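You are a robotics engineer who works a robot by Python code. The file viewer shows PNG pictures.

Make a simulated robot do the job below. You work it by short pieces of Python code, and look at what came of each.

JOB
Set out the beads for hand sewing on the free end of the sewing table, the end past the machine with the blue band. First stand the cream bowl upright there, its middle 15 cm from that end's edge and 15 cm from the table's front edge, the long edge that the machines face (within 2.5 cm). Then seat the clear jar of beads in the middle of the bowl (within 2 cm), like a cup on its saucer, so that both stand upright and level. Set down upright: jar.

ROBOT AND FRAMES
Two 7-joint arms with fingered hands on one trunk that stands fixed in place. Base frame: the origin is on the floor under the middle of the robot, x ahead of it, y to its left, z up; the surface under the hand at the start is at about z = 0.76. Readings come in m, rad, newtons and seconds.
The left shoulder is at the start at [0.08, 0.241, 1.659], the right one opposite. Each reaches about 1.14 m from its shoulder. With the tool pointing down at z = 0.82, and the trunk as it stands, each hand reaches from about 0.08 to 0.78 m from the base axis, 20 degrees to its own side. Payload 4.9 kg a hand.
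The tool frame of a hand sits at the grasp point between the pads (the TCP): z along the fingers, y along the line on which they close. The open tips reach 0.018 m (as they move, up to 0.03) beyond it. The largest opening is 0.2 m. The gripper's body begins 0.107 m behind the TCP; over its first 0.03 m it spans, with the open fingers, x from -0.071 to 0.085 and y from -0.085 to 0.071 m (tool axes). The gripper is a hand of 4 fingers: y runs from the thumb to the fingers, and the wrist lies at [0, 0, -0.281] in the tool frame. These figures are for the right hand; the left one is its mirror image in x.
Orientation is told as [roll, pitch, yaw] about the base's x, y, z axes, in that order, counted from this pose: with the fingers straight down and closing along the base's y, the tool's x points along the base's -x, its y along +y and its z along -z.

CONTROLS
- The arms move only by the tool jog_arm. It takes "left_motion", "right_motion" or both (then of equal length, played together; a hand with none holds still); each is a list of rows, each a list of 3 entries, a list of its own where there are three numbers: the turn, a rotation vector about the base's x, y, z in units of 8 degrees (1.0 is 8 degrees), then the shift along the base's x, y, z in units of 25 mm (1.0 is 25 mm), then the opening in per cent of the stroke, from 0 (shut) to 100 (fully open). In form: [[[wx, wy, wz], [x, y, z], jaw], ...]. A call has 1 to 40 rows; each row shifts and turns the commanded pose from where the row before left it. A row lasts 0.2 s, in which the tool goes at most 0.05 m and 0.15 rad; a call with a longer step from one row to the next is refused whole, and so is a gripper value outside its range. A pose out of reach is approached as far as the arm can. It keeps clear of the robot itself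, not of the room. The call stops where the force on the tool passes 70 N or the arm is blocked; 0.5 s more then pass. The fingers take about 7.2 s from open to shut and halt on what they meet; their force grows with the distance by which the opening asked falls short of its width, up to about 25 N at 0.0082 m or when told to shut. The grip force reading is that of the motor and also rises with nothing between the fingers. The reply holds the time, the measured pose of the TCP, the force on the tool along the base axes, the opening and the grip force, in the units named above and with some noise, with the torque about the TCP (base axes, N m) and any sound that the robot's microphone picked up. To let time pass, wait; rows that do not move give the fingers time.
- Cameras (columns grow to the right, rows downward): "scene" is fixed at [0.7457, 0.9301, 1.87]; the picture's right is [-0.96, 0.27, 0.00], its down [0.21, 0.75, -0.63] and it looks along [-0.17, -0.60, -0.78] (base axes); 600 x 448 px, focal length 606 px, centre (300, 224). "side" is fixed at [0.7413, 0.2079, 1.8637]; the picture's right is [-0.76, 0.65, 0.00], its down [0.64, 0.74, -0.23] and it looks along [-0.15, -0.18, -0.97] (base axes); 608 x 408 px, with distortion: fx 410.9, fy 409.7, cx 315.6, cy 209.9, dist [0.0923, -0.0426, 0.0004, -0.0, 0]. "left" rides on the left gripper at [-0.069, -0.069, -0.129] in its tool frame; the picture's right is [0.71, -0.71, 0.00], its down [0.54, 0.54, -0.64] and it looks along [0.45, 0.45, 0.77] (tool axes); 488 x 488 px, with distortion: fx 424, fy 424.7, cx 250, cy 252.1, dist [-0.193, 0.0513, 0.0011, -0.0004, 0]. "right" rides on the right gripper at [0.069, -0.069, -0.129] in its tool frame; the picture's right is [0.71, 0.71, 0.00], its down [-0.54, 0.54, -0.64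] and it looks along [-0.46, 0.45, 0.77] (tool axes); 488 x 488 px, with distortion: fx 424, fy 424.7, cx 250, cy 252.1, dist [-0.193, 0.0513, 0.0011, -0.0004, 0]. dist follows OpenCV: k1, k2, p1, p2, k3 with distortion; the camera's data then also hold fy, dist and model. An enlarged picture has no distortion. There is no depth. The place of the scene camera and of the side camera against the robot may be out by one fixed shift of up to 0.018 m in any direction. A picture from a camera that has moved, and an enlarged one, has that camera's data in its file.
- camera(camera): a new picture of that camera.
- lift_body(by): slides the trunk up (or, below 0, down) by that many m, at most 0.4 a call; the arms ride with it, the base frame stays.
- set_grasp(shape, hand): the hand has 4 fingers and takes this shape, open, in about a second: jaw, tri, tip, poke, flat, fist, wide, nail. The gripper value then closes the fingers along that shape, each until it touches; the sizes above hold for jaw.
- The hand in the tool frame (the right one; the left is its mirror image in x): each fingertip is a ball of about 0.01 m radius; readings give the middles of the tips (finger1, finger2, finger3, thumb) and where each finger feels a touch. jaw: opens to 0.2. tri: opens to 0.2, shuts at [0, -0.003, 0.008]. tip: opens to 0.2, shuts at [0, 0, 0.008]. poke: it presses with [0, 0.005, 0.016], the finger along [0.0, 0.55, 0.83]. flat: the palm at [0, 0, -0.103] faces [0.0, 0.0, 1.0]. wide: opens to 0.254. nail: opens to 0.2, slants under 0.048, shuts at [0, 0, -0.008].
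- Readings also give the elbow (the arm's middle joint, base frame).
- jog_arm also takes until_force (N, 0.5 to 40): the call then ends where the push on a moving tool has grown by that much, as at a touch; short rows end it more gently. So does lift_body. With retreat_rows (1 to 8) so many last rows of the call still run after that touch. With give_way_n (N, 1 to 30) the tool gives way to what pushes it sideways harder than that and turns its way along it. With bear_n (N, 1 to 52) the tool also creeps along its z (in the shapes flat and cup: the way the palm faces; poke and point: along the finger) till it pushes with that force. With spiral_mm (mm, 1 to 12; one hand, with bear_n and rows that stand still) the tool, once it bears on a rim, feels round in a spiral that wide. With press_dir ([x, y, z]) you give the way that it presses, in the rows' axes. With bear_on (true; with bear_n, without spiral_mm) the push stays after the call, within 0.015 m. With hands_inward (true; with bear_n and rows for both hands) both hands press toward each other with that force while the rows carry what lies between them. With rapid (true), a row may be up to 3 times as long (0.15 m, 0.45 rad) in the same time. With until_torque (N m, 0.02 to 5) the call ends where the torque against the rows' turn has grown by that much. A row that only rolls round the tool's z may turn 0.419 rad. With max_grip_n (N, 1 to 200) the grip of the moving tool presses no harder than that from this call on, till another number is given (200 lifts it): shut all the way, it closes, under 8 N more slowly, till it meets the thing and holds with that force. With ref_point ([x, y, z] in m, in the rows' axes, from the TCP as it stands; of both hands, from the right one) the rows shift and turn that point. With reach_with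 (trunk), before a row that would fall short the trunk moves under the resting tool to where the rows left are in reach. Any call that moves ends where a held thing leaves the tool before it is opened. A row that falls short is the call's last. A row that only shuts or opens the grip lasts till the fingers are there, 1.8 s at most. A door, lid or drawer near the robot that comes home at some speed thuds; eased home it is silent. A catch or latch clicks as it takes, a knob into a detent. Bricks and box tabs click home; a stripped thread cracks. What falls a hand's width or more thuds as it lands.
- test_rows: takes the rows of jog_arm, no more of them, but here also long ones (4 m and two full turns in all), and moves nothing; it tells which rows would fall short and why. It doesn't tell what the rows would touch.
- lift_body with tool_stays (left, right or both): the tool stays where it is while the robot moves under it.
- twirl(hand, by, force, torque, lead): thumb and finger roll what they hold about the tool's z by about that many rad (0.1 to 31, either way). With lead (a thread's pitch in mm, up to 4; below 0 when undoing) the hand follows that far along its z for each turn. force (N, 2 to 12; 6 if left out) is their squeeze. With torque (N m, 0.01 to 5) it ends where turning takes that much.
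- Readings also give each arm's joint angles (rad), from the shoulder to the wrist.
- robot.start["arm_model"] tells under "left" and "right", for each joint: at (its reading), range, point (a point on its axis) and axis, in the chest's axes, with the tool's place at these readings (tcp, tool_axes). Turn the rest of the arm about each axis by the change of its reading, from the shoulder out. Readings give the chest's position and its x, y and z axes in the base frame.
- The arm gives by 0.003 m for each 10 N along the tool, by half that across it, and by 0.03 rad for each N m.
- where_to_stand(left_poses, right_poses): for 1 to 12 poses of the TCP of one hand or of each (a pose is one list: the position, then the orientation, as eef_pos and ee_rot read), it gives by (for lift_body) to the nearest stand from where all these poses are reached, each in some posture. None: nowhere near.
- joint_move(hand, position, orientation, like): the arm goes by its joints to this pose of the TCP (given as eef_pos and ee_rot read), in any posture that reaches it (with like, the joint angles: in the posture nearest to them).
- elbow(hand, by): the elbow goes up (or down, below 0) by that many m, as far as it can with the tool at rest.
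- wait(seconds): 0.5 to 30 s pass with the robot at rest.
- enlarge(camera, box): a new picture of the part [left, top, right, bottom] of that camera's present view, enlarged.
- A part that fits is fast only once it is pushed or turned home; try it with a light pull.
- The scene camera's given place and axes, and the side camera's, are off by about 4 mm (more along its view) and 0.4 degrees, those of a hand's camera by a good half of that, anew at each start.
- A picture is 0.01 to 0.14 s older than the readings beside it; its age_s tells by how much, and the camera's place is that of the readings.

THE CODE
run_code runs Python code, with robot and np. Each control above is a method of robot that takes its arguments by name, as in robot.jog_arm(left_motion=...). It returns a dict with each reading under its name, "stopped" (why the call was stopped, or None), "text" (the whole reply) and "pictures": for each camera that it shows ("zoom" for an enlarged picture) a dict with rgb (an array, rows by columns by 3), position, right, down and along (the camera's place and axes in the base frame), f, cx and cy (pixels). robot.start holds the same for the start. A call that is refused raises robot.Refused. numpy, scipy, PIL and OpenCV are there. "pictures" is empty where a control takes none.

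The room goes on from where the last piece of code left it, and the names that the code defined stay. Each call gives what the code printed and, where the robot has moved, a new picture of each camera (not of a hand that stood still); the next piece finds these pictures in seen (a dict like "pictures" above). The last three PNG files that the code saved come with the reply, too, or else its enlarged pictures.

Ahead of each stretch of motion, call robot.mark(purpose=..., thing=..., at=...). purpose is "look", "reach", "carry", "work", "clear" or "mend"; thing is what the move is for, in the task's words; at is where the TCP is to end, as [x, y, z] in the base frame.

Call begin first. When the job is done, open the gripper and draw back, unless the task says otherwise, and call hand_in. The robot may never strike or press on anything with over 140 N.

Request:
begin()

```text
The code runs in /workdir/runs/start0.
t: 0.0
left_eef_pos: [0.5519, 0.3231, 1.0693]
left_ee_rot: [0.0, 0.002, 0.0]
left_wrist_force: [0.4, 1.4, 0.3]
left_wrist_torque: [-0.01, 0.0, -0.02]
left_width: 0.2
left_finger_force: 0.0
left_shape: jaw
left_fingertips: [[-0.1095, -0.0004, 0.0078], [-0.0006, 0.1096, 0.0084], [0.1104, 0.0003, 0.0077], [0.0, -0.11, 0.008]]
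left_joint angles: [0.133, 0.089, 0.044, 1.909, -0.003, -1.997, 1.393]
left_elbow: [0.1603, 0.2526, 1.22]
right_eef_pos: [0.6686, -0.1281, 1.0785]
right_ee_rot: [0.0, 0.0, -0.001]
right_wrist_force: [-0.1, -0.1, -0.7]
right_wrist_torque: [-0.01, -0.01, 0.0]
right_width: 0.2001
right_finger_force: 0.0
right_shape: jaw
right_fingertips: [[0.1089, 0.0003, 0.0076], [0.0007, 0.1092, 0.0077], [-0.1089, 0.0002, 0.0086], [0.0001, -0.1094, 0.0081]]
right_joint angles: [0.291, 0.415, -0.651, 1.58, 0.26, -1.904, -1.166]
right_elbow: [0.2888, -0.2745, 1.2635]
trunk travel left (down, up): [-0.677, 0.163]
chest position: [0.0058, 0.0012, 1.6586]
chest axes: [[1.0, -0.0002, -0.0037], [0.0002, 1.0, -0.0003], [0.0037, 0.0003, 1.0]]
at 0 s; pictures: scene, right, left, side
```

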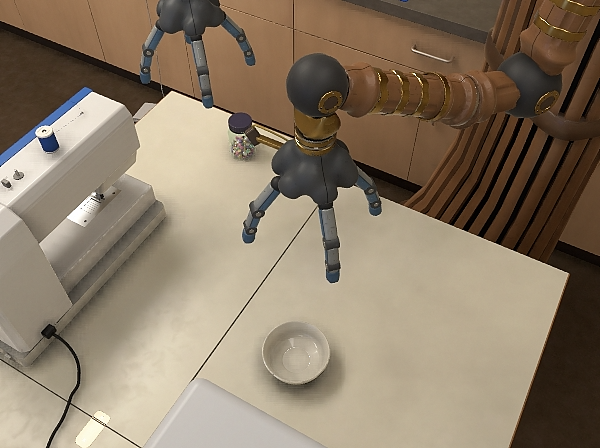

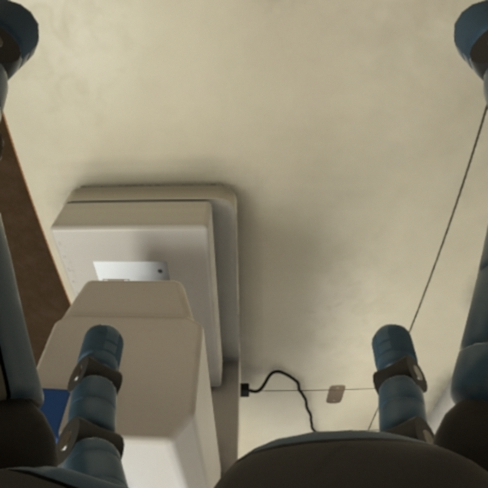

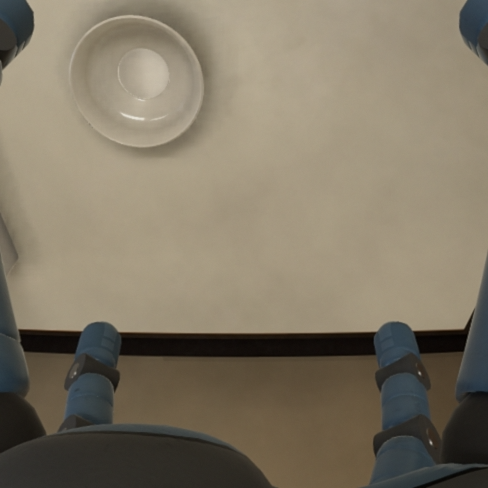

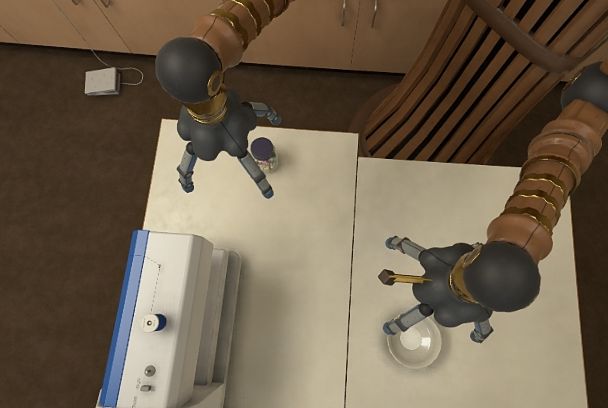

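```python
import numpy as np, cv2
from PIL import Image
S=robot.start
print(S.keys())
for k,p in S['pictures'].items():
    print(k,{a:(b if a!='rgb' else b.shape) for a,b in p.items()})
print(S['arm_model'])
for k in ['scene','side']:
    im=Image.fromarray(S['pictures'][k]['rgb']); im.resize((im.width*2,im.height*2),Image.LANCZOS).save(k+'.png')
```

```text
dict_keys(['stopped', 'text', 't', 'left_eef_pos', 'left_ee_rot', 'left_wrist_force', 'left_wrist_torque', 'left_width', 'left_finger_force', 'left_shape', 'left_fingertips', 'left_joint angles', 'left_elbow', 'right_eef_pos', 'right_ee_rot', 'right_wrist_force', 'right_wrist_torque', 'right_width', 'right_finger_force', 'right_shape', 'right_fingertips', 'right_joint angles', 'right_elbow', 'trunk travel left (down, up)', 'chest position', 'chest axes', 'pictures', 'arm_model'])
scene {'position': array([0.7457, 0.9301, 1.87  ]), 'right': array([-0.9625,  0.2714,  0.    ]), 'down': array([ 0.2116,  0.7504, -0.6262]), 'along': array([-0.1699, -0.6027, -0.7797]), 'f': 605.8, 'cx': 300.0, 'cy': 224.0, 'age_s': 0.088, 'rgb': (448, 600, 3)}
right {'position': array([ 0.5992, -0.1977,  1.2084]), 'right': array([-0.7069,  0.7073, -0.0023]), 'down': array([0.5406, 0.5424, 0.6431]), 'along': array([ 0.4561,  0.4534, -0.7658]), 'f': 424.0, 'cx': 250.0, 'cy': 252.1, 'fy': 424.7, 'dist': array([-0.193 ,  0.0513,  0.0011, -0.0004,  0.    ]), 'model': 'radial', 'age_s': 0.087, 'rgb': (488, 488, 3)}
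left {'position': array([0.6231, 0.2544, 1.1982]), 'right': array([-0.7075, -0.7068,  0.003 ]), 'down': array([-0.5403,  0.5435,  0.6424]), 'along': array([-0.4556,  0.4528, -0.7664]), 'f': 424.0, 'cx': 250.0, 'cy': 252.1, 'fy': 424.7, 'dist': array([-0.193 ,  0.0513,  0.0011, -0.0004,  0.    ]), 'model': 'radial', 'age_s': 0.075, 'rgb': (488, 488, 3)}
side {'position': array([0.7413, 0.2079, 1.8637]), 'right': array([-0.7564,  0.6541,  0.    ]), 'down': array([ 0.636 ,  0.7354, -0.2339]), 'along': array([-0.153 , -0.1769, -0.9723]), 'f': 410.9, 'cx': 315.6, 'cy': 209.9, 'fy': 409.7, 'dist': array([ 0.0923, -0.0426,  0.0004, -0.    ,  0.    ]), 'model': 'radial', 'age_s': 0.086, 'rgb': (408, 608, 3)}
{'left': {'at': [0.13282, 0.08988, 0.04363, 1.90974, -0.00384, -1.99666, 1.39277], 'range': [[-1.8675, 1.8675], [-1.15192, 2.16421], [-2.56563, 2.56563], [0.03491, 2.56563], [-2.86234, 2.86234], [-2.00713, 2.00713], [-3.00197, 3.00197]], 'point': [[0.0734, 0.2404, 0.1108], [0.0738, 0.2404, 0.0005], [0.0863, 0.242, -0.1331], [0.1558, 0.2531, -0.4409], [0.291, 0.2773, -0.4231], [0.5418, 0.3225, -0.3055], [0.5423, 0.3225, -0.3755]], 'axis': [[-0.0037, -0.0003, 1.0], [0.1325, -0.9912, 0.0002], [-0.0926, -0.0122, 0.9956], [0.1754, -0.9845, 0.0043], [-0.8936, -0.1611, -0.419], [0.177, -0.9842, 0.0008], [-0.0066, -0.0004, 1.0]], 'slides': [False, False, False, False, False, False, False], 'tcp': [0.5436, 0.3226, -0.5862], 'tool_axes': [[-1.0, 0.0001, -0.0066], [0.0001, 1.0, 0.0004], [0.0066, 0.0004, -1.0]]}, 'right': {'at': [0.29199, 0.41521, -0.65083, 1.5797, 0.2604, -1.90363, -1.16658], 'range': [[-1.8675, 1.8675], [-1.15192, 2.16421], [-2.56563, 2.56563], [0.03491, 2.56563], [-2.86234, 2.86234], [-2.00713, 2.00713], [-3.00197, 3.00197]], 'point': [[0.0734, -0.2415, 0.1107], [0.0738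, -0.2415, 0.0003], [0.1261, -0.257, -0.1222], [0.2841, -0.2779, -0.3948], [0.4151, -0.2335, -0.3886], [0.6584, -0.1292, -0.2953], [0.6589, -0.1292, -0.3653]], 'axis': [[0.0037, 0.0003, -1.0], [-0.2878, -0.9577, -0.0014], [0.3897, -0.1158, -0.9136], [0.3011, -0.9215, 0.2452], [0.8668, 0.3717, 0.3323], [0.3932, -0.9194, 0.0025], [0.0064, 0.0, -1.0]], 'slides': [False, False, False, False, False, False, False], 'tcp': [0.6602, -0.1292, -0.576], 'tool_axes': [[-1.0, 0.0, -0.0064], [0.0, 1.0, 0.0], [0.0064, 0.0, -1.0]]}}
at 0 s; pictures: scene.png, side.png
```

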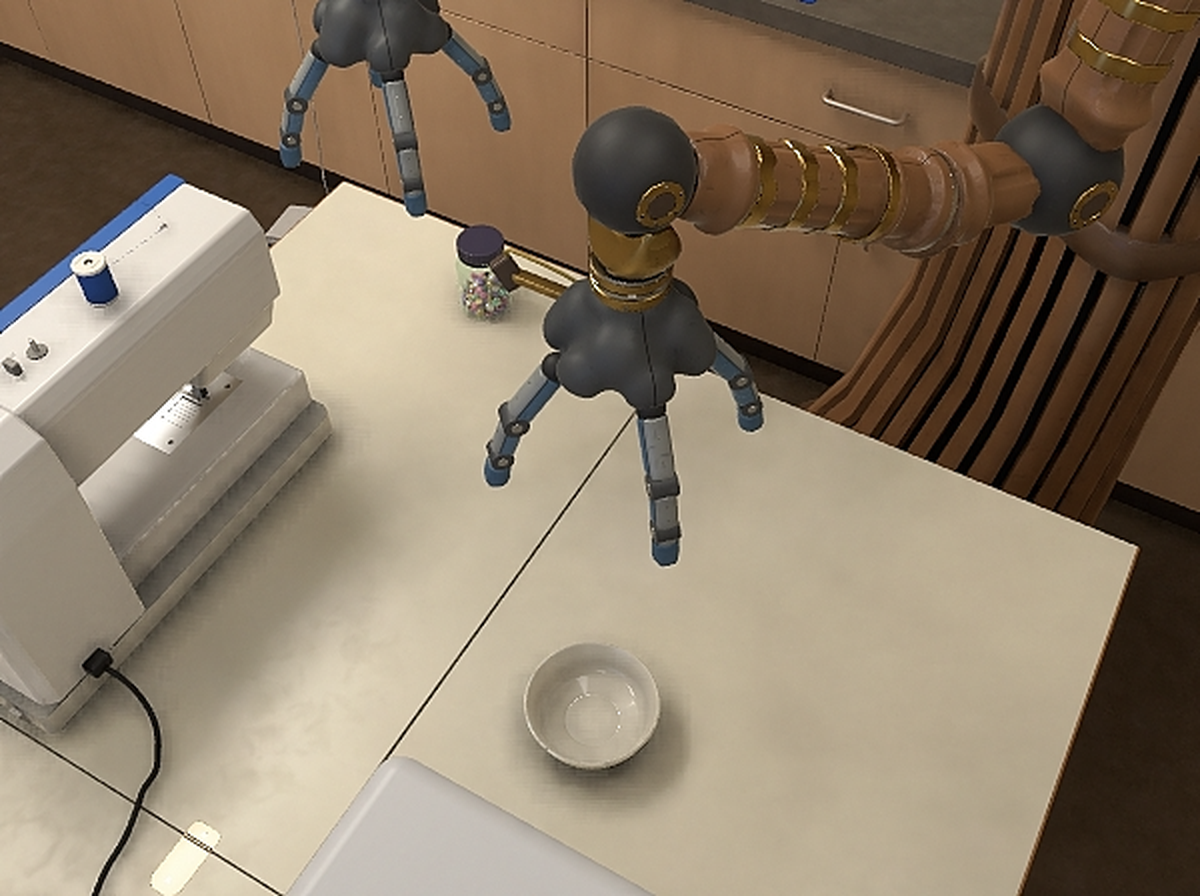

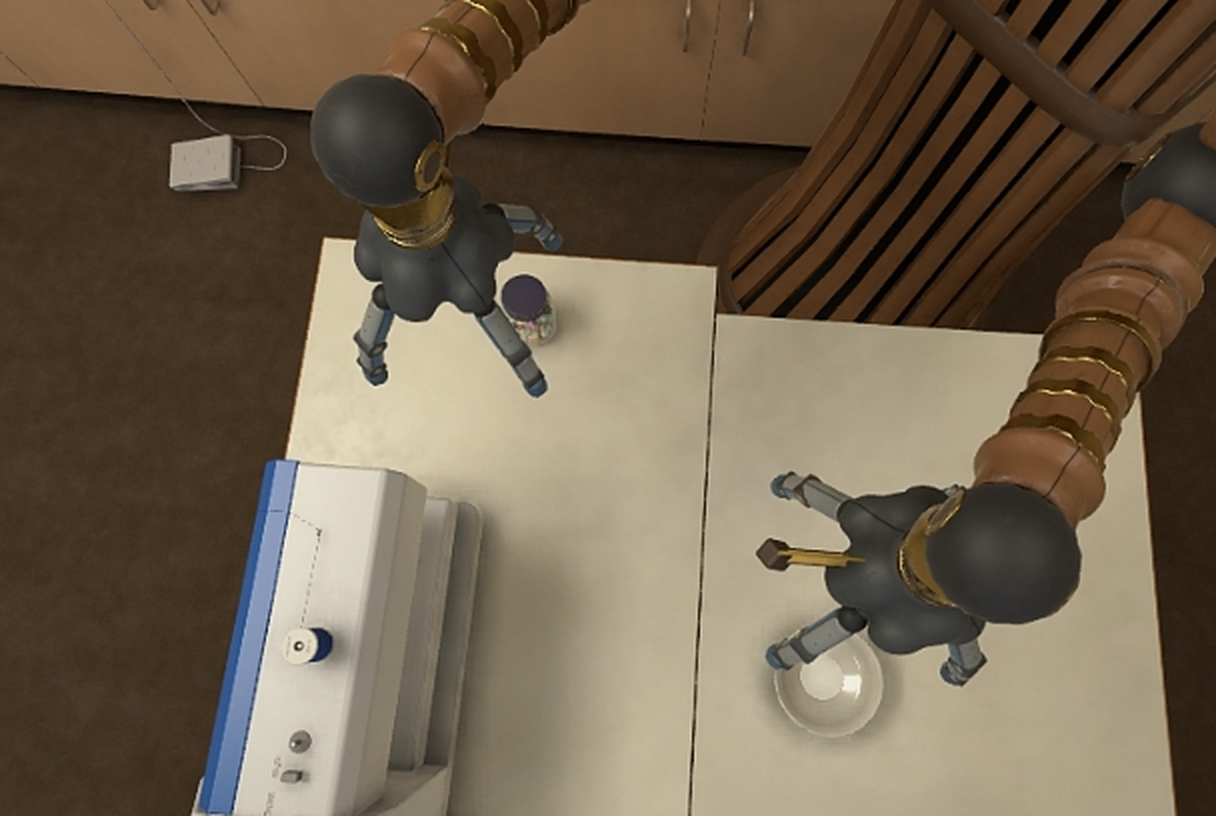

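```python
def ray(p,u,v):
    fx=p['f']; fy=p.get('fy',fx)
    if p.get('dist') is not None:
        K=np.array([[fx,0,p['cx']],[0,fy,p['cy']],[0,0,1.]])
        x,y=cv2.undistortPointsIter(np.array([[[u,v]]],float),K,np.array(p['dist'],float),None,None,(cv2.TERM_CRITERIA_COUNT|cv2.TERM_CRITERIA_EPS,100,1e-9))[0,0]
    else:
        x,y=(u-p['cx'])/fx,(v-p['cy'])/fy
    d=np.array(p['along'])+x*np.array(p['right'])+y*np.array(p['down'])
    return np.array(p['position'],float),d/np.linalg.norm(d)
def onz(p,u,v,z):
    o,d=ray(p,u,v); return o+d*(z-o[2])/d[2]
def proj(p,X):
    X=np.atleast_2d(np.array(X,float))-np.array(p['position'])
    c=np.stack([X@np.array(p['right']),X@np.array(p['down']),X@np.array(p['along'])],1)
    fx=p['f']; fy=p.get('fy',fx)
    K=np.array([[fx,0,p['cx']],[0,fy,p['cy']],[0,0,1.]])
    dist=np.array(p['dist'],float) if p.get('dist') is not None else np.zeros(5)
    return cv2.projectPoints(c,np.zeros(3),np.zeros(3),K,dist)[0][:,0,:]
def tri(*rs):
    A=np.zeros((3,3));b=np.zeros(3)
    for o,d in rs:
        M=np.eye(3)-np.outer(d,d);A+=M;b+=M@o
    X=np.linalg.solve(A,b)
    return X,[np.linalg.norm((np.eye(3)-np.outer(d,d))@(X-o)) for o,d in rs]
P0=S['pictures']
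Z={}
def zoom(name,cam,box):
    r=robot.enlarge(camera=cam,box=box); p=r['pictures']['zoom']; Z[name]=p
    Image.fromarray(p['rgb']).save(name+'.png'); print(name,{a:(b if a!='rgb' else b.shape) for a,b in p.items()}); return p
zoom('sc_jar','scene',[200,90,290,180])
zoom('sd_jar','side',[225,115,305,195])
zoom('sc_bowl','scene',[246,303,346,403])
for n,(u,v) in dict(corner=(162,119),c2=(358,134),front=(143,229),c3=(358,157)).items(): print(n,onz(P0['side'],u,v,.76))
for n,(u,v) in dict(corner=(172,91),c4=(569,274)).items(): print(n,onz(P0['scene'],u,v,.76))
```

```text
sc_jar {'position': array([0.7457, 0.9301, 1.87  ]), 'right': array([-0.9625,  0.2714,  0.    ]), 'down': array([ 0.2116,  0.7504, -0.6262]), 'along': array([-0.1699, -0.6027, -0.7797]), 'f': 3015.3, 'cx': 573.8, 'cy': 667.0, 'age_s': 0.088, 'rgb': (448, 600, 3)}
sd_jar {'position': array([0.7413, 0.2079, 1.8637]), 'right': array([-0.7564,  0.6541,  0.    ]), 'down': array([ 0.636 ,  0.7354, -0.2339]), 'along': array([-0.153 , -0.1769, -0.9723]), 'f': 2106.8, 'cx': 562.1, 'cy': 485.8, 'age_s': 0.086, 'rgb': (410, 608, 3)}
sc_bowl {'position': array([0.7457, 0.9301, 1.87  ]), 'right': array([-0.9625,  0.2714,  0.    ]), 'down': array([ 0.2116,  0.7504, -0.6262]), 'along': array([-0.1699, -0.6027, -0.7797]), 'f': 2713.8, 'cx': 317.9, 'cy': -353.9, 'age_s': 0.088, 'rgb': (448, 600, 3)}
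corner [ 0.72507822 -0.48520318  0.76      ]
c2 [ 0.32776437 -0.08359456  0.76      ]
front [ 0.95381557 -0.25683518  0.76      ]
c3 [ 0.37487322 -0.03142846  0.76      ]
corner [ 0.72325159 -0.4954482   0.76      ]
c4 [-0.02843788  0.36901077  0.76      ]
at 0 s; pictures: sc_jar.png, sd_jar.png, sc_bowl.png
```

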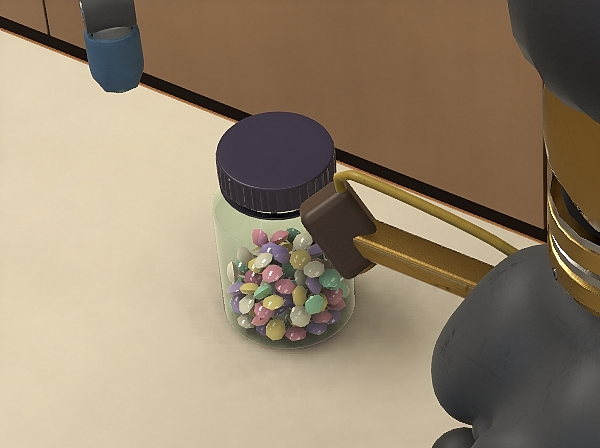

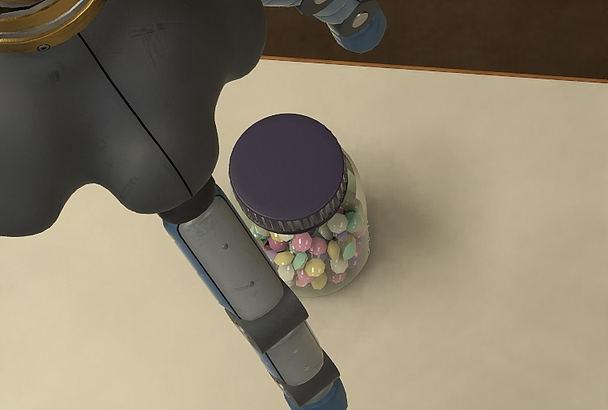

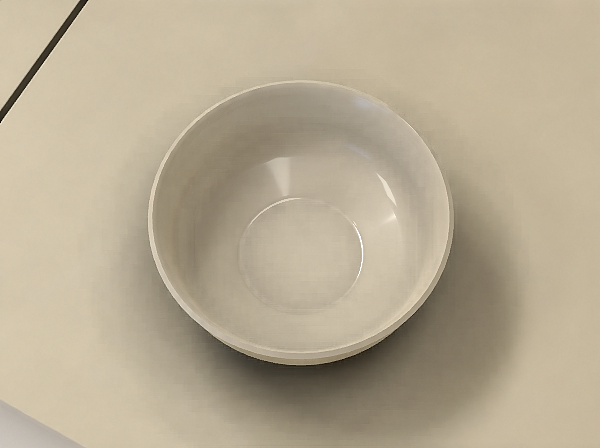

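```python
print('lid',tri(ray(Z['sc_jar'],275.5,149),ray(Z['sd_jar'],287,167)))
zoom('sd_bowl','side',[375,305,455,385])
zoom('sd_corner','side',[130,100,230,200])
zoom('lf_bowl','left',[50,0,220,170])
```

```text
lid (array([ 0.58331393, -0.18296566,  0.88355053]), [np.float64(0.0005632181711959426), np.float64(0.0005632181711961013)])
sd_bowl {'position': array([0.7413, 0.2079, 1.8637]), 'right': array([-0.7564,  0.6541,  0.    ]), 'down': array([ 0.636 ,  0.7354, -0.2339]), 'along': array([-0.153 , -0.1769, -0.9723]), 'f': 2141.5, 'cx': -206.5, 'cy': -490.3, 'age_s': 0.086, 'rgb': (410, 608, 3)}
sd_corner {'position': array([0.7413, 0.2079, 1.8637]), 'right': array([-0.7564,  0.6541,  0.    ]), 'down': array([ 0.636 ,  0.7354, -0.2339]), 'along': array([-0.153 , -0.1769, -0.9723]), 'f': 1693.4, 'cx': 854.9, 'cy': 449.8, 'age_s': 0.086, 'rgb': (410, 608, 3)}
lf_bowl {'position': array([0.6231, 0.2544, 1.1982]), 'right': array([-0.7075, -0.7068,  0.003 ]), 'down': array([-0.5403,  0.5435,  0.6424]), 'along': array([-0.4556,  0.4528, -0.7664]), 'f': 1023.8, 'cx': 553.2, 'cy': 687.7, 'age_s': 0.075, 'rgb': (488, 488, 3)}
at 0 s; pictures: sd_bowl.png, sd_corner.png, lf_bowl.png
```

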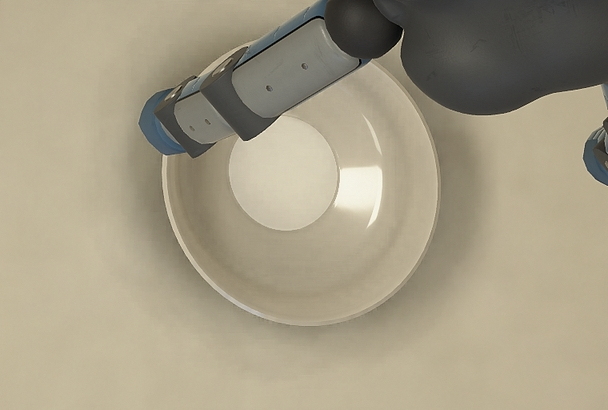

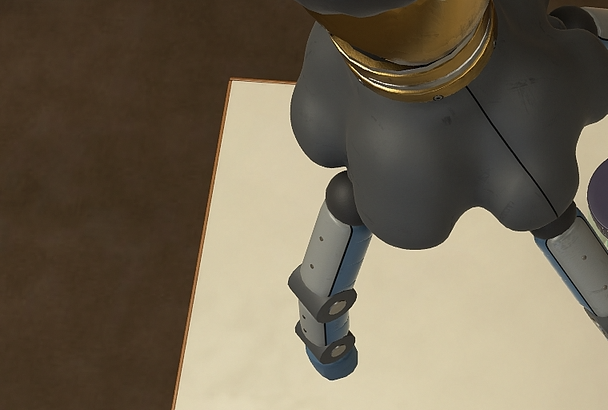

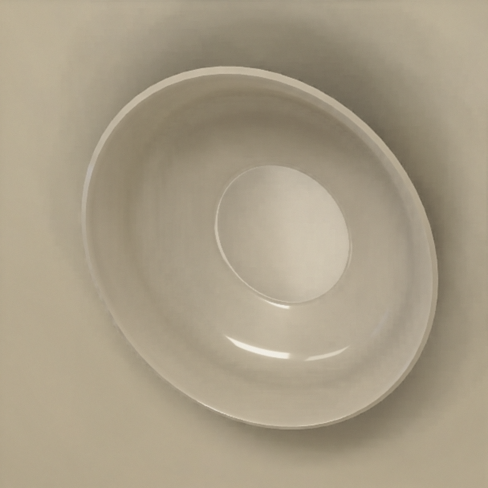

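```python
from scipy.optimize import least_squares
def fitc(views,x0):
    def res(x):
        r=[]
        for p,pts in views:
            for u,v in pts:
                q=onz(p,u,v,x[2]); r.append(np.hypot(q[0]-x[0],q[1]-x[1])-x[3])
        return r
    s=least_squares(res,x0); return s.x.round(4),np.abs(s.fun).max().round(4)
def fit1(p,pts,z):
    Q=np.array([onz(p,u,v,z)[:2] for u,v in pts])
    s=least_squares(lambda x:np.hypot(*(Q-x[:2]).T)-x[2],[*Q.mean(0),.05]); return s.x.round(4),np.abs(s.fun).max().round(4)
rim=[(Z['sc_bowl'],[(300,80),(148,215),(453,218),(302,358),(190,125),(412,123)]),
     (Z['sd_bowl'],[(162,185),(440,185),(303,326),(200,279),(400,284),(400,83)]),
     (Z['lf_bowl'],[(222,66),(81,208),(438,280),(295,429),(130,100),(400,381)])]
flo=[(Z['sc_bowl'],[(300,197),(238,256),(363,254),(300,313)]),
     (Z['sd_bowl'],[(229,174),(339,175),(285,231),(285,117)]),
     (Z['lf_bowl'],[(271,166),(215,222),(351,247),(296,303)])]
print(fitc(rim,[.6,.4,.82,.07])); print(fitc(flo,[.6,.4,.77,.03]))
for p,pts in rim: print(fit1(p,pts,.82))
for p,pts in flo: print(fit1(p,pts,.77))
lid=[(Z['sc_jar'],[(217,150),(334,148),(276,112),(276,187)]),(Z['sd_jar'],[(230,168),(344,166),(287,113),(287,221)])]
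print(fitc(lid,[.58,-.18,.88,.03]))
print('jar foot', [onz(Z['sc_jar'],u,v,.76) for u,v in [(292,348),(228,305),(355,300)]])
print('corner',onz(Z['sd_corner'],229.5,78.5,.76), onz(Z['sd_corner'],171.5,409,.76))
zoom('sc_corner','scene',[130,60,220,150])
```

```text
(array([0.6092, 0.4142, 0.8192, 0.0643]), np.float64(0.0042))
(array([0.6089, 0.4144, 0.7822, 0.0265]), np.float64(0.0036))
(array([0.6078, 0.4144, 0.0647]), np.float64(0.0003))
(array([0.6081, 0.4145, 0.0651]), np.float64(0.0009))
(array([0.6111, 0.4121, 0.0624]), np.float64(0.0003))
(array([0.6066, 0.4084, 0.0277]), np.float64(0.0001))
(array([0.6062, 0.4182, 0.0268]), np.float64(0.0001))
(array([0.6102, 0.4175, 0.0263]), np.float64(0.0004))
(array([ 0.5833, -0.1831,  0.8834,  0.0282]), np.float64(0.001))
jar foot [array([ 0.58648729, -0.17056491,  0.76      ]), array([ 0.61190184, -0.21045203,  0.76      ]), array([ 0.54718563, -0.19606241,  0.76      ])]
corner [ 0.72560094 -0.48680387  0.76      ] [ 0.89764641 -0.31570188  0.76      ]
sc_corner {'position': array([0.7457, 0.9301, 1.87  ]), 'right': array([-0.9625,  0.2714,  0.    ]), 'down': array([ 0.2116,  0.7504, -0.6262]), 'along': array([-0.1699, -0.6027, -0.7797]), 'f': 3015.3, 'cx': 922.2, 'cy': 816.4, 'age_s': 0.088, 'rgb': (448, 600, 3)}
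at 0 s; pictures: sc_corner.png
```

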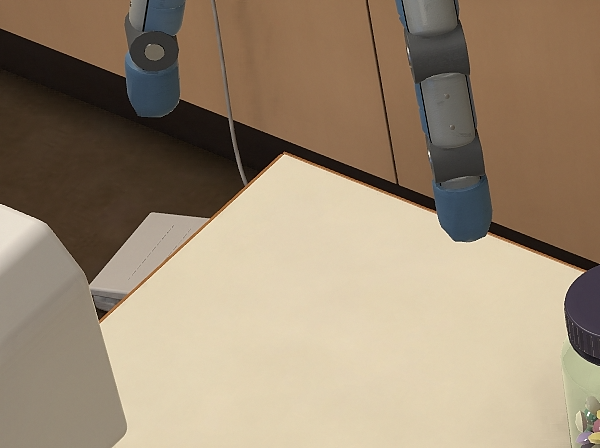

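```python
from scipy.spatial.transform import Rotation as Rot
R0=np.diag([-1.,1,-1])
def Rtool(rpy): return Rot.from_euler('xyz',rpy).as_matrix()@R0
def tips(r,h): return np.array(r[h+'_eef_pos'])+np.array(r[h+'_fingertips'])@Rtool(r[h+'_ee_rot']).T
print('corner',tri(ray(Z['sc_corner'],284.5,152),ray(Z['sd_corner'],229.5,78.5)))
T=np.vstack([tips(S,'left'),tips(S,'right')])
TZ={}
for cam in ['scene','side']:
    tiles=[]
    for i,t in enumerate(T):
        u,v=proj(P0[cam],t)[0]
        b=[int(u-25),int(max(v-25,0)),int(u+25),int(max(v-25,0)+50)]
        p=robot.enlarge(camera=cam,box=b)['pictures']['zoom']; TZ[cam,i]=p
        im=p['rgb'].copy(); uu,vv=proj(p,t)[0]; rad=p['f']*.01/((t-p['position'])@p['along'])
        cv2.circle(im,(int(round(uu)),int(round(vv))),int(rad),(255,0,0),1); cv2.circle(im,(int(round(uu)),int(round(vv))),2,(255,0,0),-1)
        im=cv2.getRectSubPix(im,(260,260),(float(uu),float(vv)))
        tiles.append(im); print(cam,i,round(rad,1))
    Image.fromarray(np.vstack([np.hstack(tiles[:4]),np.hstack(tiles[4:])])).save(cam+'_tips.png')
```

```text
corner (array([ 0.72472091, -0.47636797,  0.7765732 ]), [np.float64(0.0011157232323457536), np.float64(0.001115723232345687)])
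scene 0 53.7
scene 1 56.3
scene 2 51.8
scene 3 49.5
scene 4 42.0
scene 5 44.9
scene 6 43.2
scene 7 40.5
side 0 44.2
side 1 44.4
side 2 42.1
side 3 41.7
side 4 39.4
side 5 40.9
side 6 40.9
side 7 39.3
at 0 s; pictures: scene_tips.png, side_tips.png
```

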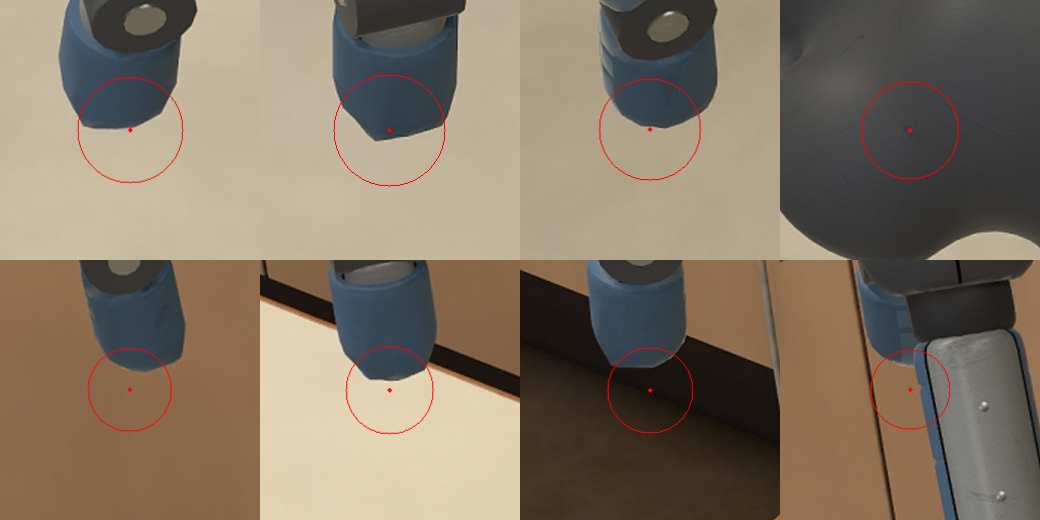

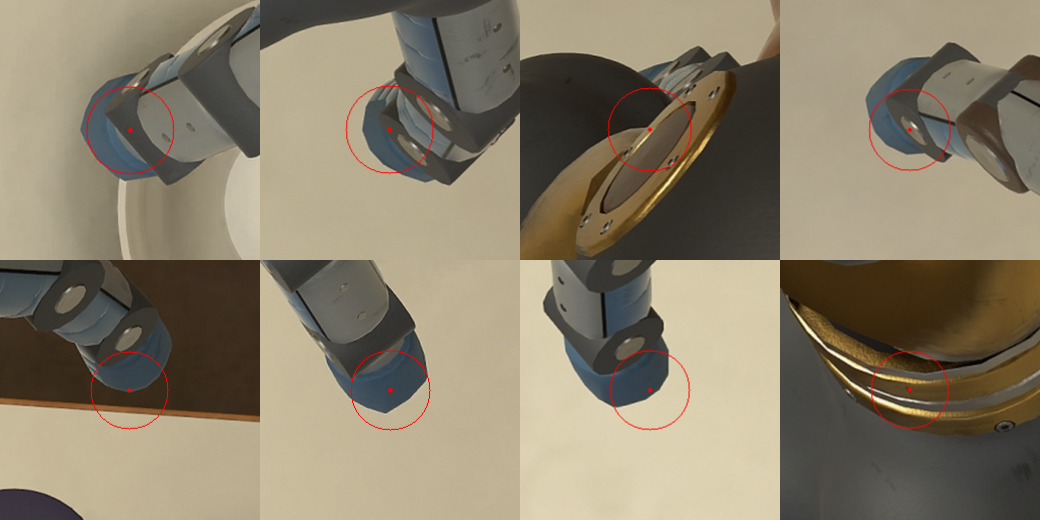

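```python
zoom('sc_mach','scene',[0,70,220,290])
zoom('sd_mach','side',[90,215,270,400])
zoom('sd_trunk','side',[340,0,608,200])
for nm,kw in dict(L=dict(left_poses=[[.61,.418,.79,0,0,0],[.726,-.262,.79,0,0,-.7],[.726,-.262,.88,0,0,-.7]]),R=dict(right_poses=[[.61,.418,.79,0,0,.7],[.726,-.262,.79,0,0,0]]),
   J=dict(right_poses=[[.585,-.18,.83,0,0,0],[.726,-.262,.84,0,0,0]])).items():
    try: print(nm,robot.where_to_stand(**kw)['text'])
    except Exception as e: print(nm,e)
```

```text
sc_mach {'position': array([0.7457, 0.9301, 1.87  ]), 'right': array([-0.9625,  0.2714,  0.    ]), 'down': array([ 0.2116,  0.7504, -0.6262]), 'along': array([-0.1699, -0.6027, -0.7797]), 'f': 1233.5, 'cx': 610.9, 'cy': 313.6, 'age_s': 0.088, 'rgb': (448, 600, 3)}
sd_mach {'position': array([0.7413, 0.2079, 1.8637]), 'right': array([-0.7564,  0.6541,  0.    ]), 'down': array([ 0.636 ,  0.7354, -0.2339]), 'along': array([-0.153 , -0.1769, -0.9723]), 'f': 923.8, 'cx': 602.1, 'cy': -11.2, 'age_s': 0.086, 'rgb': (410, 608, 3)}
sd_trunk {'position': array([0.7413, 0.2079, 1.8637]), 'right': array([-0.7564,  0.6541,  0.    ]), 'down': array([ 0.636 ,  0.7354, -0.2339]), 'along': array([-0.153 , -0.1769, -0.9723]), 'f': 855.8, 'cx': -15.4, 'cy': 429.7, 'age_s': 0.086, 'rgb': (410, 608, 3)}
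L by: None
R by: None
J by: -0.3
at 0 s; pictures: scene, side, sc_mach.png, sd_mach.png, sd_trunk.png
```

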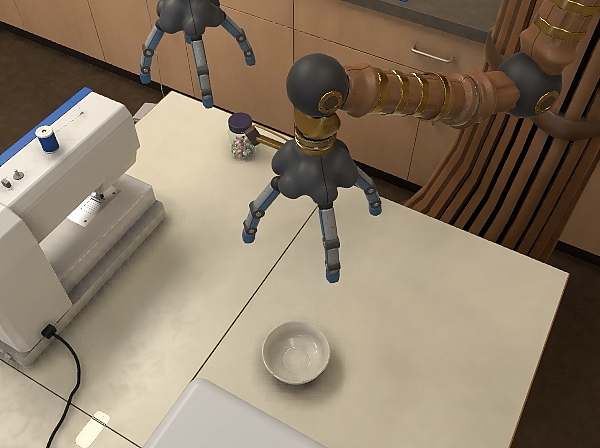

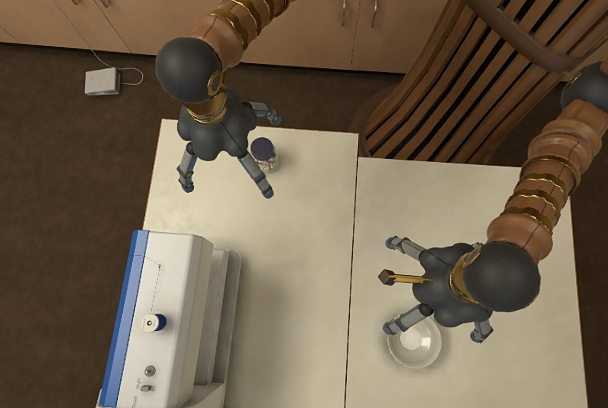

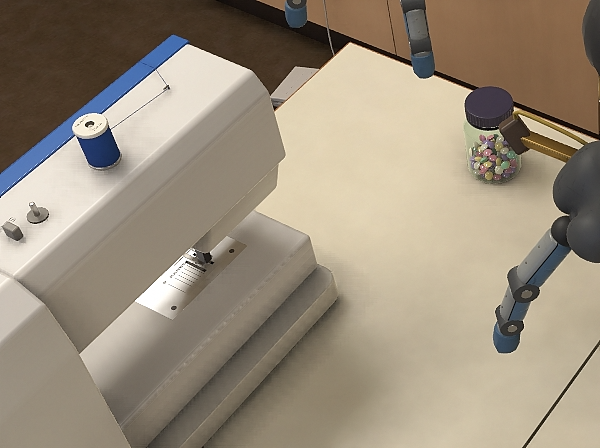

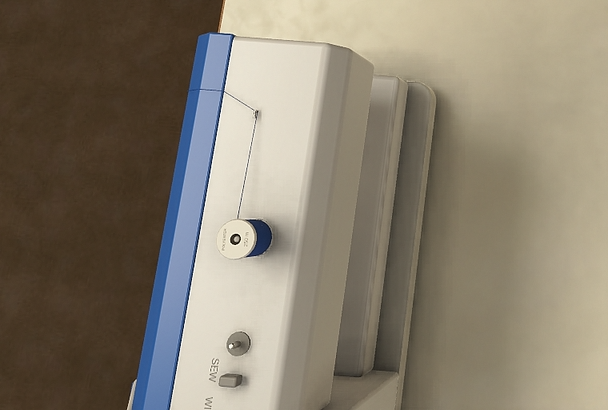

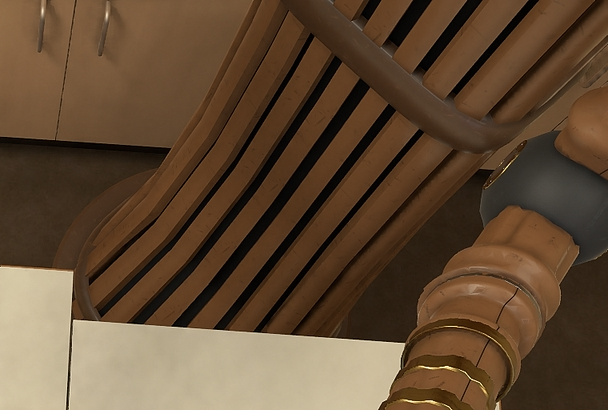

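```python
SH=np.array([.002,.004,-.015])
for n,a,b in [('blue top corner',(187,43),(232,36)),('top back corner',(252,68),(328,43)),('back corner',(272,95),(352,50)),('base',(333,272),(432,85))]:
    X,e=tri(ray(Z['sc_mach'],*a),ray(Z['sd_mach'],*b)); print(n,(X+SH).round(3),np.round(e,4))
AM=S['arm_model']; CH0=np.array(S['chest position']); CA=np.array(S['chest axes']).T
def fk(h,q,dz=0):
    m=AM[h]; R=np.eye(3); t=np.zeros(3); pts=[]
    for i in range(7):
        p=np.array(m['point'][i]); a=np.array(m['axis'][i]); pts.append(R@p+t)
        Ri=Rot.from_rotvec(a*(q[i]-m['at'][i])).as_matrix()
        t=t+R@(p-Ri@p); R=R@Ri
    W=lambda x:CH0+[0,0,dz]+CA@x
    return W(R@np.array(m['tcp'])+t), CA@R@np.array(m['tool_axes']).T, [W(x) for x in pts]
def ik(h,pos,rpy,dz,q0=None):
    m=AM[h]; rg=np.array(m['range']); q0=np.array(m['at'] if q0 is None else q0); Rt=Rtool(rpy)
    def res(q):
        p,R,_=fk(h,q,dz); return np.r_[p-pos,.3*Rot.from_matrix(R@Rt.T).as_rotvec(),1e-3*(q-q0)]
    s=least_squares(res,np.clip(q0,rg[:,0]+1e-3,rg[:,1]-1e-3),bounds=(rg[:,0],rg[:,1])); return s.x,np.linalg.norm(s.fun[:6]),fk(h,s.x,dz)[2][3]
print(fk('left',S['left_joint angles'])[:2])
for dz in [-.3,-.35,-.4,-.5,-.6]:
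    q,e,el=ik('left',[.726,-.262,.79],[0,0,-.7],dz); print(dz,q.round(2),round(e,4),el.round(2))
for yaw in [0,-.7,-1.5]:
  for z in [.79,.85]:
    print(yaw,z,robot.where_to_stand(left_poses=[[.726,-.262,z,0,0,yaw]])['text'],robot.where_to_stand(left_poses=[[.61,.418,z,0,0,yaw]])['text'])
for y in [-.2,-.1,0]:
    print(y,robot.where_to_stand(left_poses=[[.726,y,.79,0,0,-.7]])['text'])
print(robot.where_to_stand(right_poses=[[.726,-.262,.84,0,0,0]])['text'],robot.where_to_stand(right_poses=[[.585,-.18,.83,0,0,0]])['text'],robot.where_to_stand(right_poses=[[.61,.418,.79,0,0,0.7]])['text'])
d=np.array([.726,-.262,.79])-S['left_eef_pos']
print(robot.test_rows(left_motion=[[[0,0,-5],list(d/.025),100]])['text'])
d=np.array([.726,-.262,.84])-S['right_eef_pos']
print(robot.test_rows(right_motion=[[[0,0,0],list(d/.025),100]])['text'])
```

```text
blue top corner [ 0.885 -0.1    1.083] [0. 0.]
top back corner [ 0.827 -0.042  1.086] [0.0001 0.0001]
back corner [ 0.817 -0.033  1.057] [0.0014 0.0014]
base [ 0.801 -0.019  0.806] [0.0023 0.0023]
(array([0.54657674, 0.32343537, 1.06958312]), array([[-1.00002803e+00, -1.26118938e-04,  1.10460884e-03],
       [-1.30967789e-04,  9.99999649e-01, -9.92390642e-04],
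       [-1.10446055e-03, -9.92436921e-04, -1.00002765e+00]]))
-0.3 [-0.66  1.14 -0.02  0.2   0.01 -1.33  1.53] 0.0034 [ 0.41 -0.02  1.21]
-0.35 [-0.65  1.04 -0.06  0.51  0.05 -1.55  1.55] 0.0 [ 0.4  -0.01  1.12]
-0.4 [-0.64  1.03 -0.07  0.66  0.06 -1.69  1.55] 0.0 [ 0.4  -0.    1.06]
-0.5 [-0.63  1.08 -0.08  0.8   0.07 -1.88  1.56] 0.0 [ 0.41 -0.01  0.98]
-0.6 [-0.56  1.2  -0.26  0.84  0.27 -2.01  1.65] 0.0 [0.44 0.   0.93]
0 0.79 by: -0.6 by: -0.2
0 0.85 by: -0.5 by: -0.2
-0.7 0.79 by: -0.6 by: -0.2
-0.7 0.85 by: None by: -0.2
-1.5 0.79 by: -0.6 by: -0.2
-1.5 0.85 by: -0.5 by: -0.2
-0.2 by: None
-0.1 by: -0.6
0 by: -0.4
by: -0.3 by: -0.1 by: None
left hand would fall short: row 1 (row 1: the arm would meet the other arm; short by 0.313 m and 0.332 rad; the last pose is in reach with the trunk moved by -0.35 m; with reach_with the robot looks for a place from which the rows are in reach)
left fingertips at the last pose, as now bent (base frame): [[0.809, -0.333, 0.782], [0.795, -0.178, 0.782], [0.64, -0.191, 0.782], [0.654, -0.346, 0.782]]
every row is in reach
right fingertips at the last pose, as now bent (base frame): [[0.615, -0.263, 0.833], [0.724, -0.154, 0.833], [0.833, -0.263, 0.833], [0.724, -0.373, 0.833]]
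at 0 s; pictures: scene, side
```

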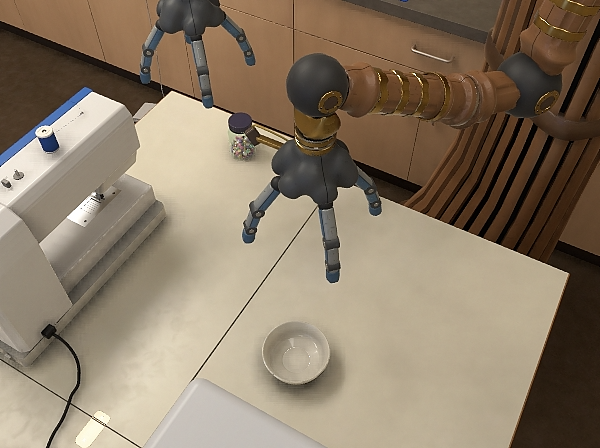

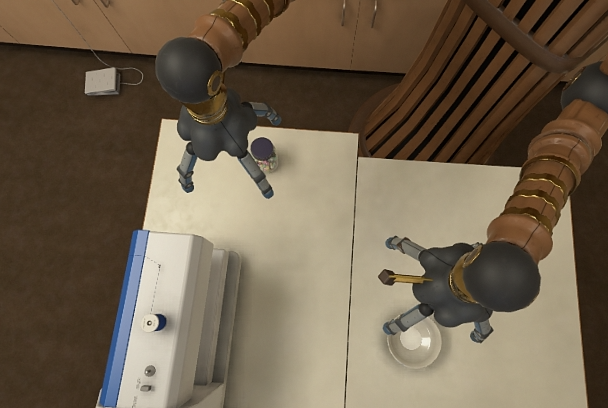

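```python
from scipy.interpolate import BSpline
def shifted(p): 
    q=dict(p); q['position']=np.array(p['position'])+SH; return q
print('counter',onz(shifted(P0['scene']),420,22,.88),onz(shifted(P0['scene']),484,42,.88),'cab foot',onz(shifted(P0['side']),400,72,0),onz(shifted(P0['side']),20,44,0))
print('grey thing',[onz(shifted(P0['scene']),200,379,z).round(3) for z in(.8,.9,1.0,1.1)],[onz(shifted(P0['scene']),325,446,z).round(3) for z in(.8,.9,1.0,1.1)],onz(P0['left'],18,260,.76),onz(P0['left'],0,212,.76))
print('bowl by left cam',fit1(*rim[2],.805),fit1(*flo[2],.767))
def path(ctrl,n):
    c=np.array(ctrl,float); k=min(2,len(c)-1)
    kn=np.r_[[0]*k,np.linspace(0,1,len(c)-k+1),[1]*k]
    P=BSpline(kn,c,k)(np.linspace(0,1,600)); s=np.r_[0,np.cumsum(np.linalg.norm(np.diff(P,axis=0),axis=1))]
    t=(np.arange(n)+.5)/n; v=np.sin(np.pi/2*np.clip(np.minimum(t,1-t)/.25,0,1)); u=np.r_[0,np.cumsum(v)]/v.sum()*s[-1]
    return np.stack([np.interp(u,s,P[:,i]) for i in range(3)],1)
def rows(P,jaw,turn=(0,0,0)):
    D=np.diff(P,axis=0); n=len(D); J=np.broadcast_to(jaw,n); L=np.linalg.norm(D,axis=1); w=L/L.sum() if L.sum()>0 else np.ones(n)/n
    return [[[float(x) for x in np.array(turn)*w[i]/np.radians(8)],[float(x) for x in D[i]/.025],float(J[i])] for i in range(n)]
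PL=path([S['left_eef_pos'],[.611,.418,.99],[.611,.418,.875]],18)
PR=path([S['right_eef_pos'],[.63,-.40,1.05],[.60,-.58,.93]],18)
print(robot.test_rows(left_motion=rows(PL,82),right_motion=rows(PR,52))['text'])
PC=path([[.611,.418,.802],[.611,.418,.88],[.59,.15,.935],[.60,-.08,.94],[.726,-.262,.94],[.726,-.262,.82]],30)
q=None
for p in PC[::3]:
    q,e,el=ik('left',p,[0,0,0],-.37,q); print(p.round(3),q.round(2),round(e,4),el.round(2))
q,e,el=ik('right',[.6,-.58,.93],[0,0,0],-.37); print(q.round(2),e,el.round(2))
```

```text
counter [ 0.01142847 -0.43072706  0.88      ] [-0.11891791 -0.29494357  0.88      ] cab foot [-0.32684817 -0.3847186   0.        ] [ 0.99965354 -1.70808383  0.        ]
grey thing [array([0.796, 0.423, 0.8  ]), array([0.792, 0.471, 0.9  ]), array([0.787, 0.52 , 1.   ]), array([0.782, 0.568, 1.1  ])] [array([0.61 , 0.603, 0.8  ]), array([0.623, 0.635, 0.9  ]), array([0.636, 0.666, 1.   ]), array([0.649, 0.697, 1.1  ])] [0.59131583 0.76129755 0.76      ] [0.64847707 0.69876295 0.76      ]
bowl by left cam (array([0.6106, 0.4184, 0.0649]), np.float64(0.0003)) (array([0.6102, 0.4186, 0.0265]), np.float64(0.0004))
every row is in reach
left fingertips at the last pose, as now bent (base frame): [[0.72, 0.418, 0.867], [0.61, 0.528, 0.867], [0.5, 0.418, 0.867], [0.61, 0.308, 0.867]]
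right fingertips at the last pose, as now bent (base frame): [[0.489, -0.581, 0.923], [0.598, -0.472, 0.923], [0.707, -0.581, 0.923], [0.598, -0.691, 0.923]]
[0.611 0.418 0.802] [-0.51  0.63  1.16  1.81 -0.64 -2.01  0.7 ] 0.0 [0.34 0.14 0.94]
[0.611 0.412 0.833] [-0.55  0.73  1.23  1.85 -0.77 -2.01  0.61] 0.0 [0.36 0.11 0.97]
[0.606 0.353 0.886] [-0.7   0.88  1.31  1.95 -0.97 -2.01  0.55] 0.0 [0.37 0.04 1.01]
[0.598 0.254 0.913] [-0.92  0.95  1.34  2.02 -1.07 -2.01  0.65] 0.0 [ 0.34 -0.03  1.04]
[0.594 0.153 0.929] [-1.1   0.99  1.32  2.02 -1.11 -2.01  0.83] 0.0 [ 0.29 -0.08  1.05]
[0.594 0.05  0.937] [-1.24  1.03  1.3   1.94 -1.13 -1.98  1.04] 0.0 [ 0.24 -0.11  1.07]
[ 0.608 -0.052  0.939] [-1.31  1.09  1.28  1.77 -1.13 -1.92  1.26] 0.0 [ 0.22 -0.14  1.09]
[ 0.648 -0.147  0.94 ] [-1.26  1.18  1.24  1.48 -1.13 -1.84  1.48] 0.0 [ 0.24 -0.15  1.13]
[ 0.703 -0.229  0.921] [-1.12  1.26  1.22  1.05 -1.13 -1.7   1.72] 0.0 [ 0.3  -0.13  1.17]
[ 0.725 -0.26   0.851] [-1.    1.25  1.23  0.74 -1.11 -1.55  1.88] 0.0 [ 0.34 -0.1   1.16]
[ 0.726 -0.262  0.82 ] [-0.97  1.23  1.24  0.66 -1.1  -1.49  1.92] 0.0 [ 0.35 -0.09  1.15]
[ 1.31  0.99 -1.14  1.71  0.99 -2.01 -1.43] 7.463291145404143e-06 [ 0.22 -0.6   1.06]
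at 0 s; pictures: scene, side
```

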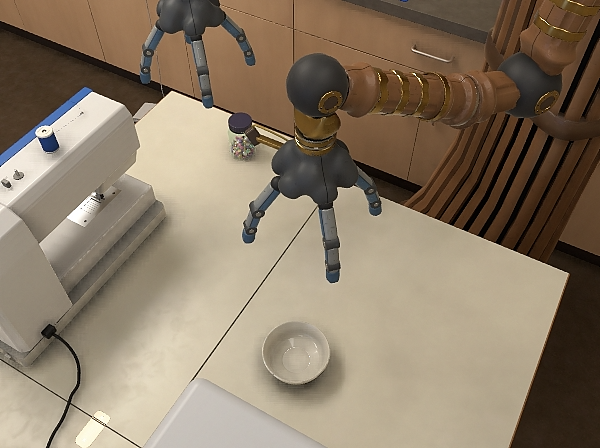

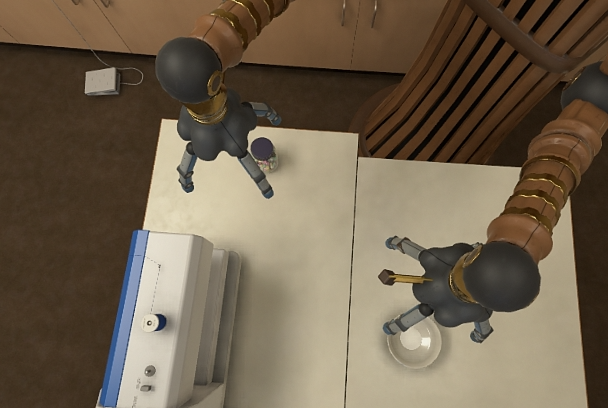

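```python
robot.mark(purpose='reach',thing='cream bowl',at=[.611,.418,.803])
r=robot.jog_arm(left_motion=rows(PL,82),right_motion=rows(PR,52)); print(r['text'])
```

```text
t: 4.8
left_eef_pos: [0.6108, 0.4174, 0.8739]
left_ee_rot: [0.0, 0.002, 0.0]
left_wrist_force: [-0.1, 0.8, 0.3]
left_wrist_torque: [0.04, 0.0, 0.03]
left_width: 0.1612
left_finger_force: 0.1
left_shape: jaw
left_fingertips: [[-0.0908, 0.0004, 0.008], [-0.0002, 0.0911, 0.0078], [0.0911, 0.0001, 0.0079], [0.0003, -0.0915, 0.008]]
left_joint angles: [0.236, 0.244, 0.117, 1.239, -0.028, -1.482, 1.223]
left_elbow: [0.2225, 0.2802, 1.2335]
right_eef_pos: [0.5986, -0.5818, 0.931]
right_ee_rot: [0.0, 0.0, -0.001]
right_wrist_force: [0.3, -0.6, -0.1]
right_wrist_torque: [-0.01, -0.03, -0.01]
right_width: 0.1034
right_finger_force: 0.1
right_shape: jaw
right_fingertips: [[0.0619, 0.0002, 0.0081], [0.0008, 0.0613, 0.0083], [-0.0612, 0.0, 0.0085], [0.0001, -0.0615, 0.0073]]
right_joint angles: [0.904, 0.41, -0.497, 1.185, 0.192, -1.548, -2.018]
right_elbow: [0.2265, -0.395, 1.2639]
left joints allow a turn about the tool's z of: [4.363, -1.745]
right joints allow a turn about the tool's z of: [5.236, -1.047]
trunk travel left (down, up): [-0.677, 0.163]
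chest position: [0.0063, -0.0016, 1.6592]
chest axes: [[1.0, 0.0, -0.0036], [0.0, 1.0, 0.0007], [0.0036, -0.0007, 1.0]]
at 5 s; pictures: scene, right, left, side
```

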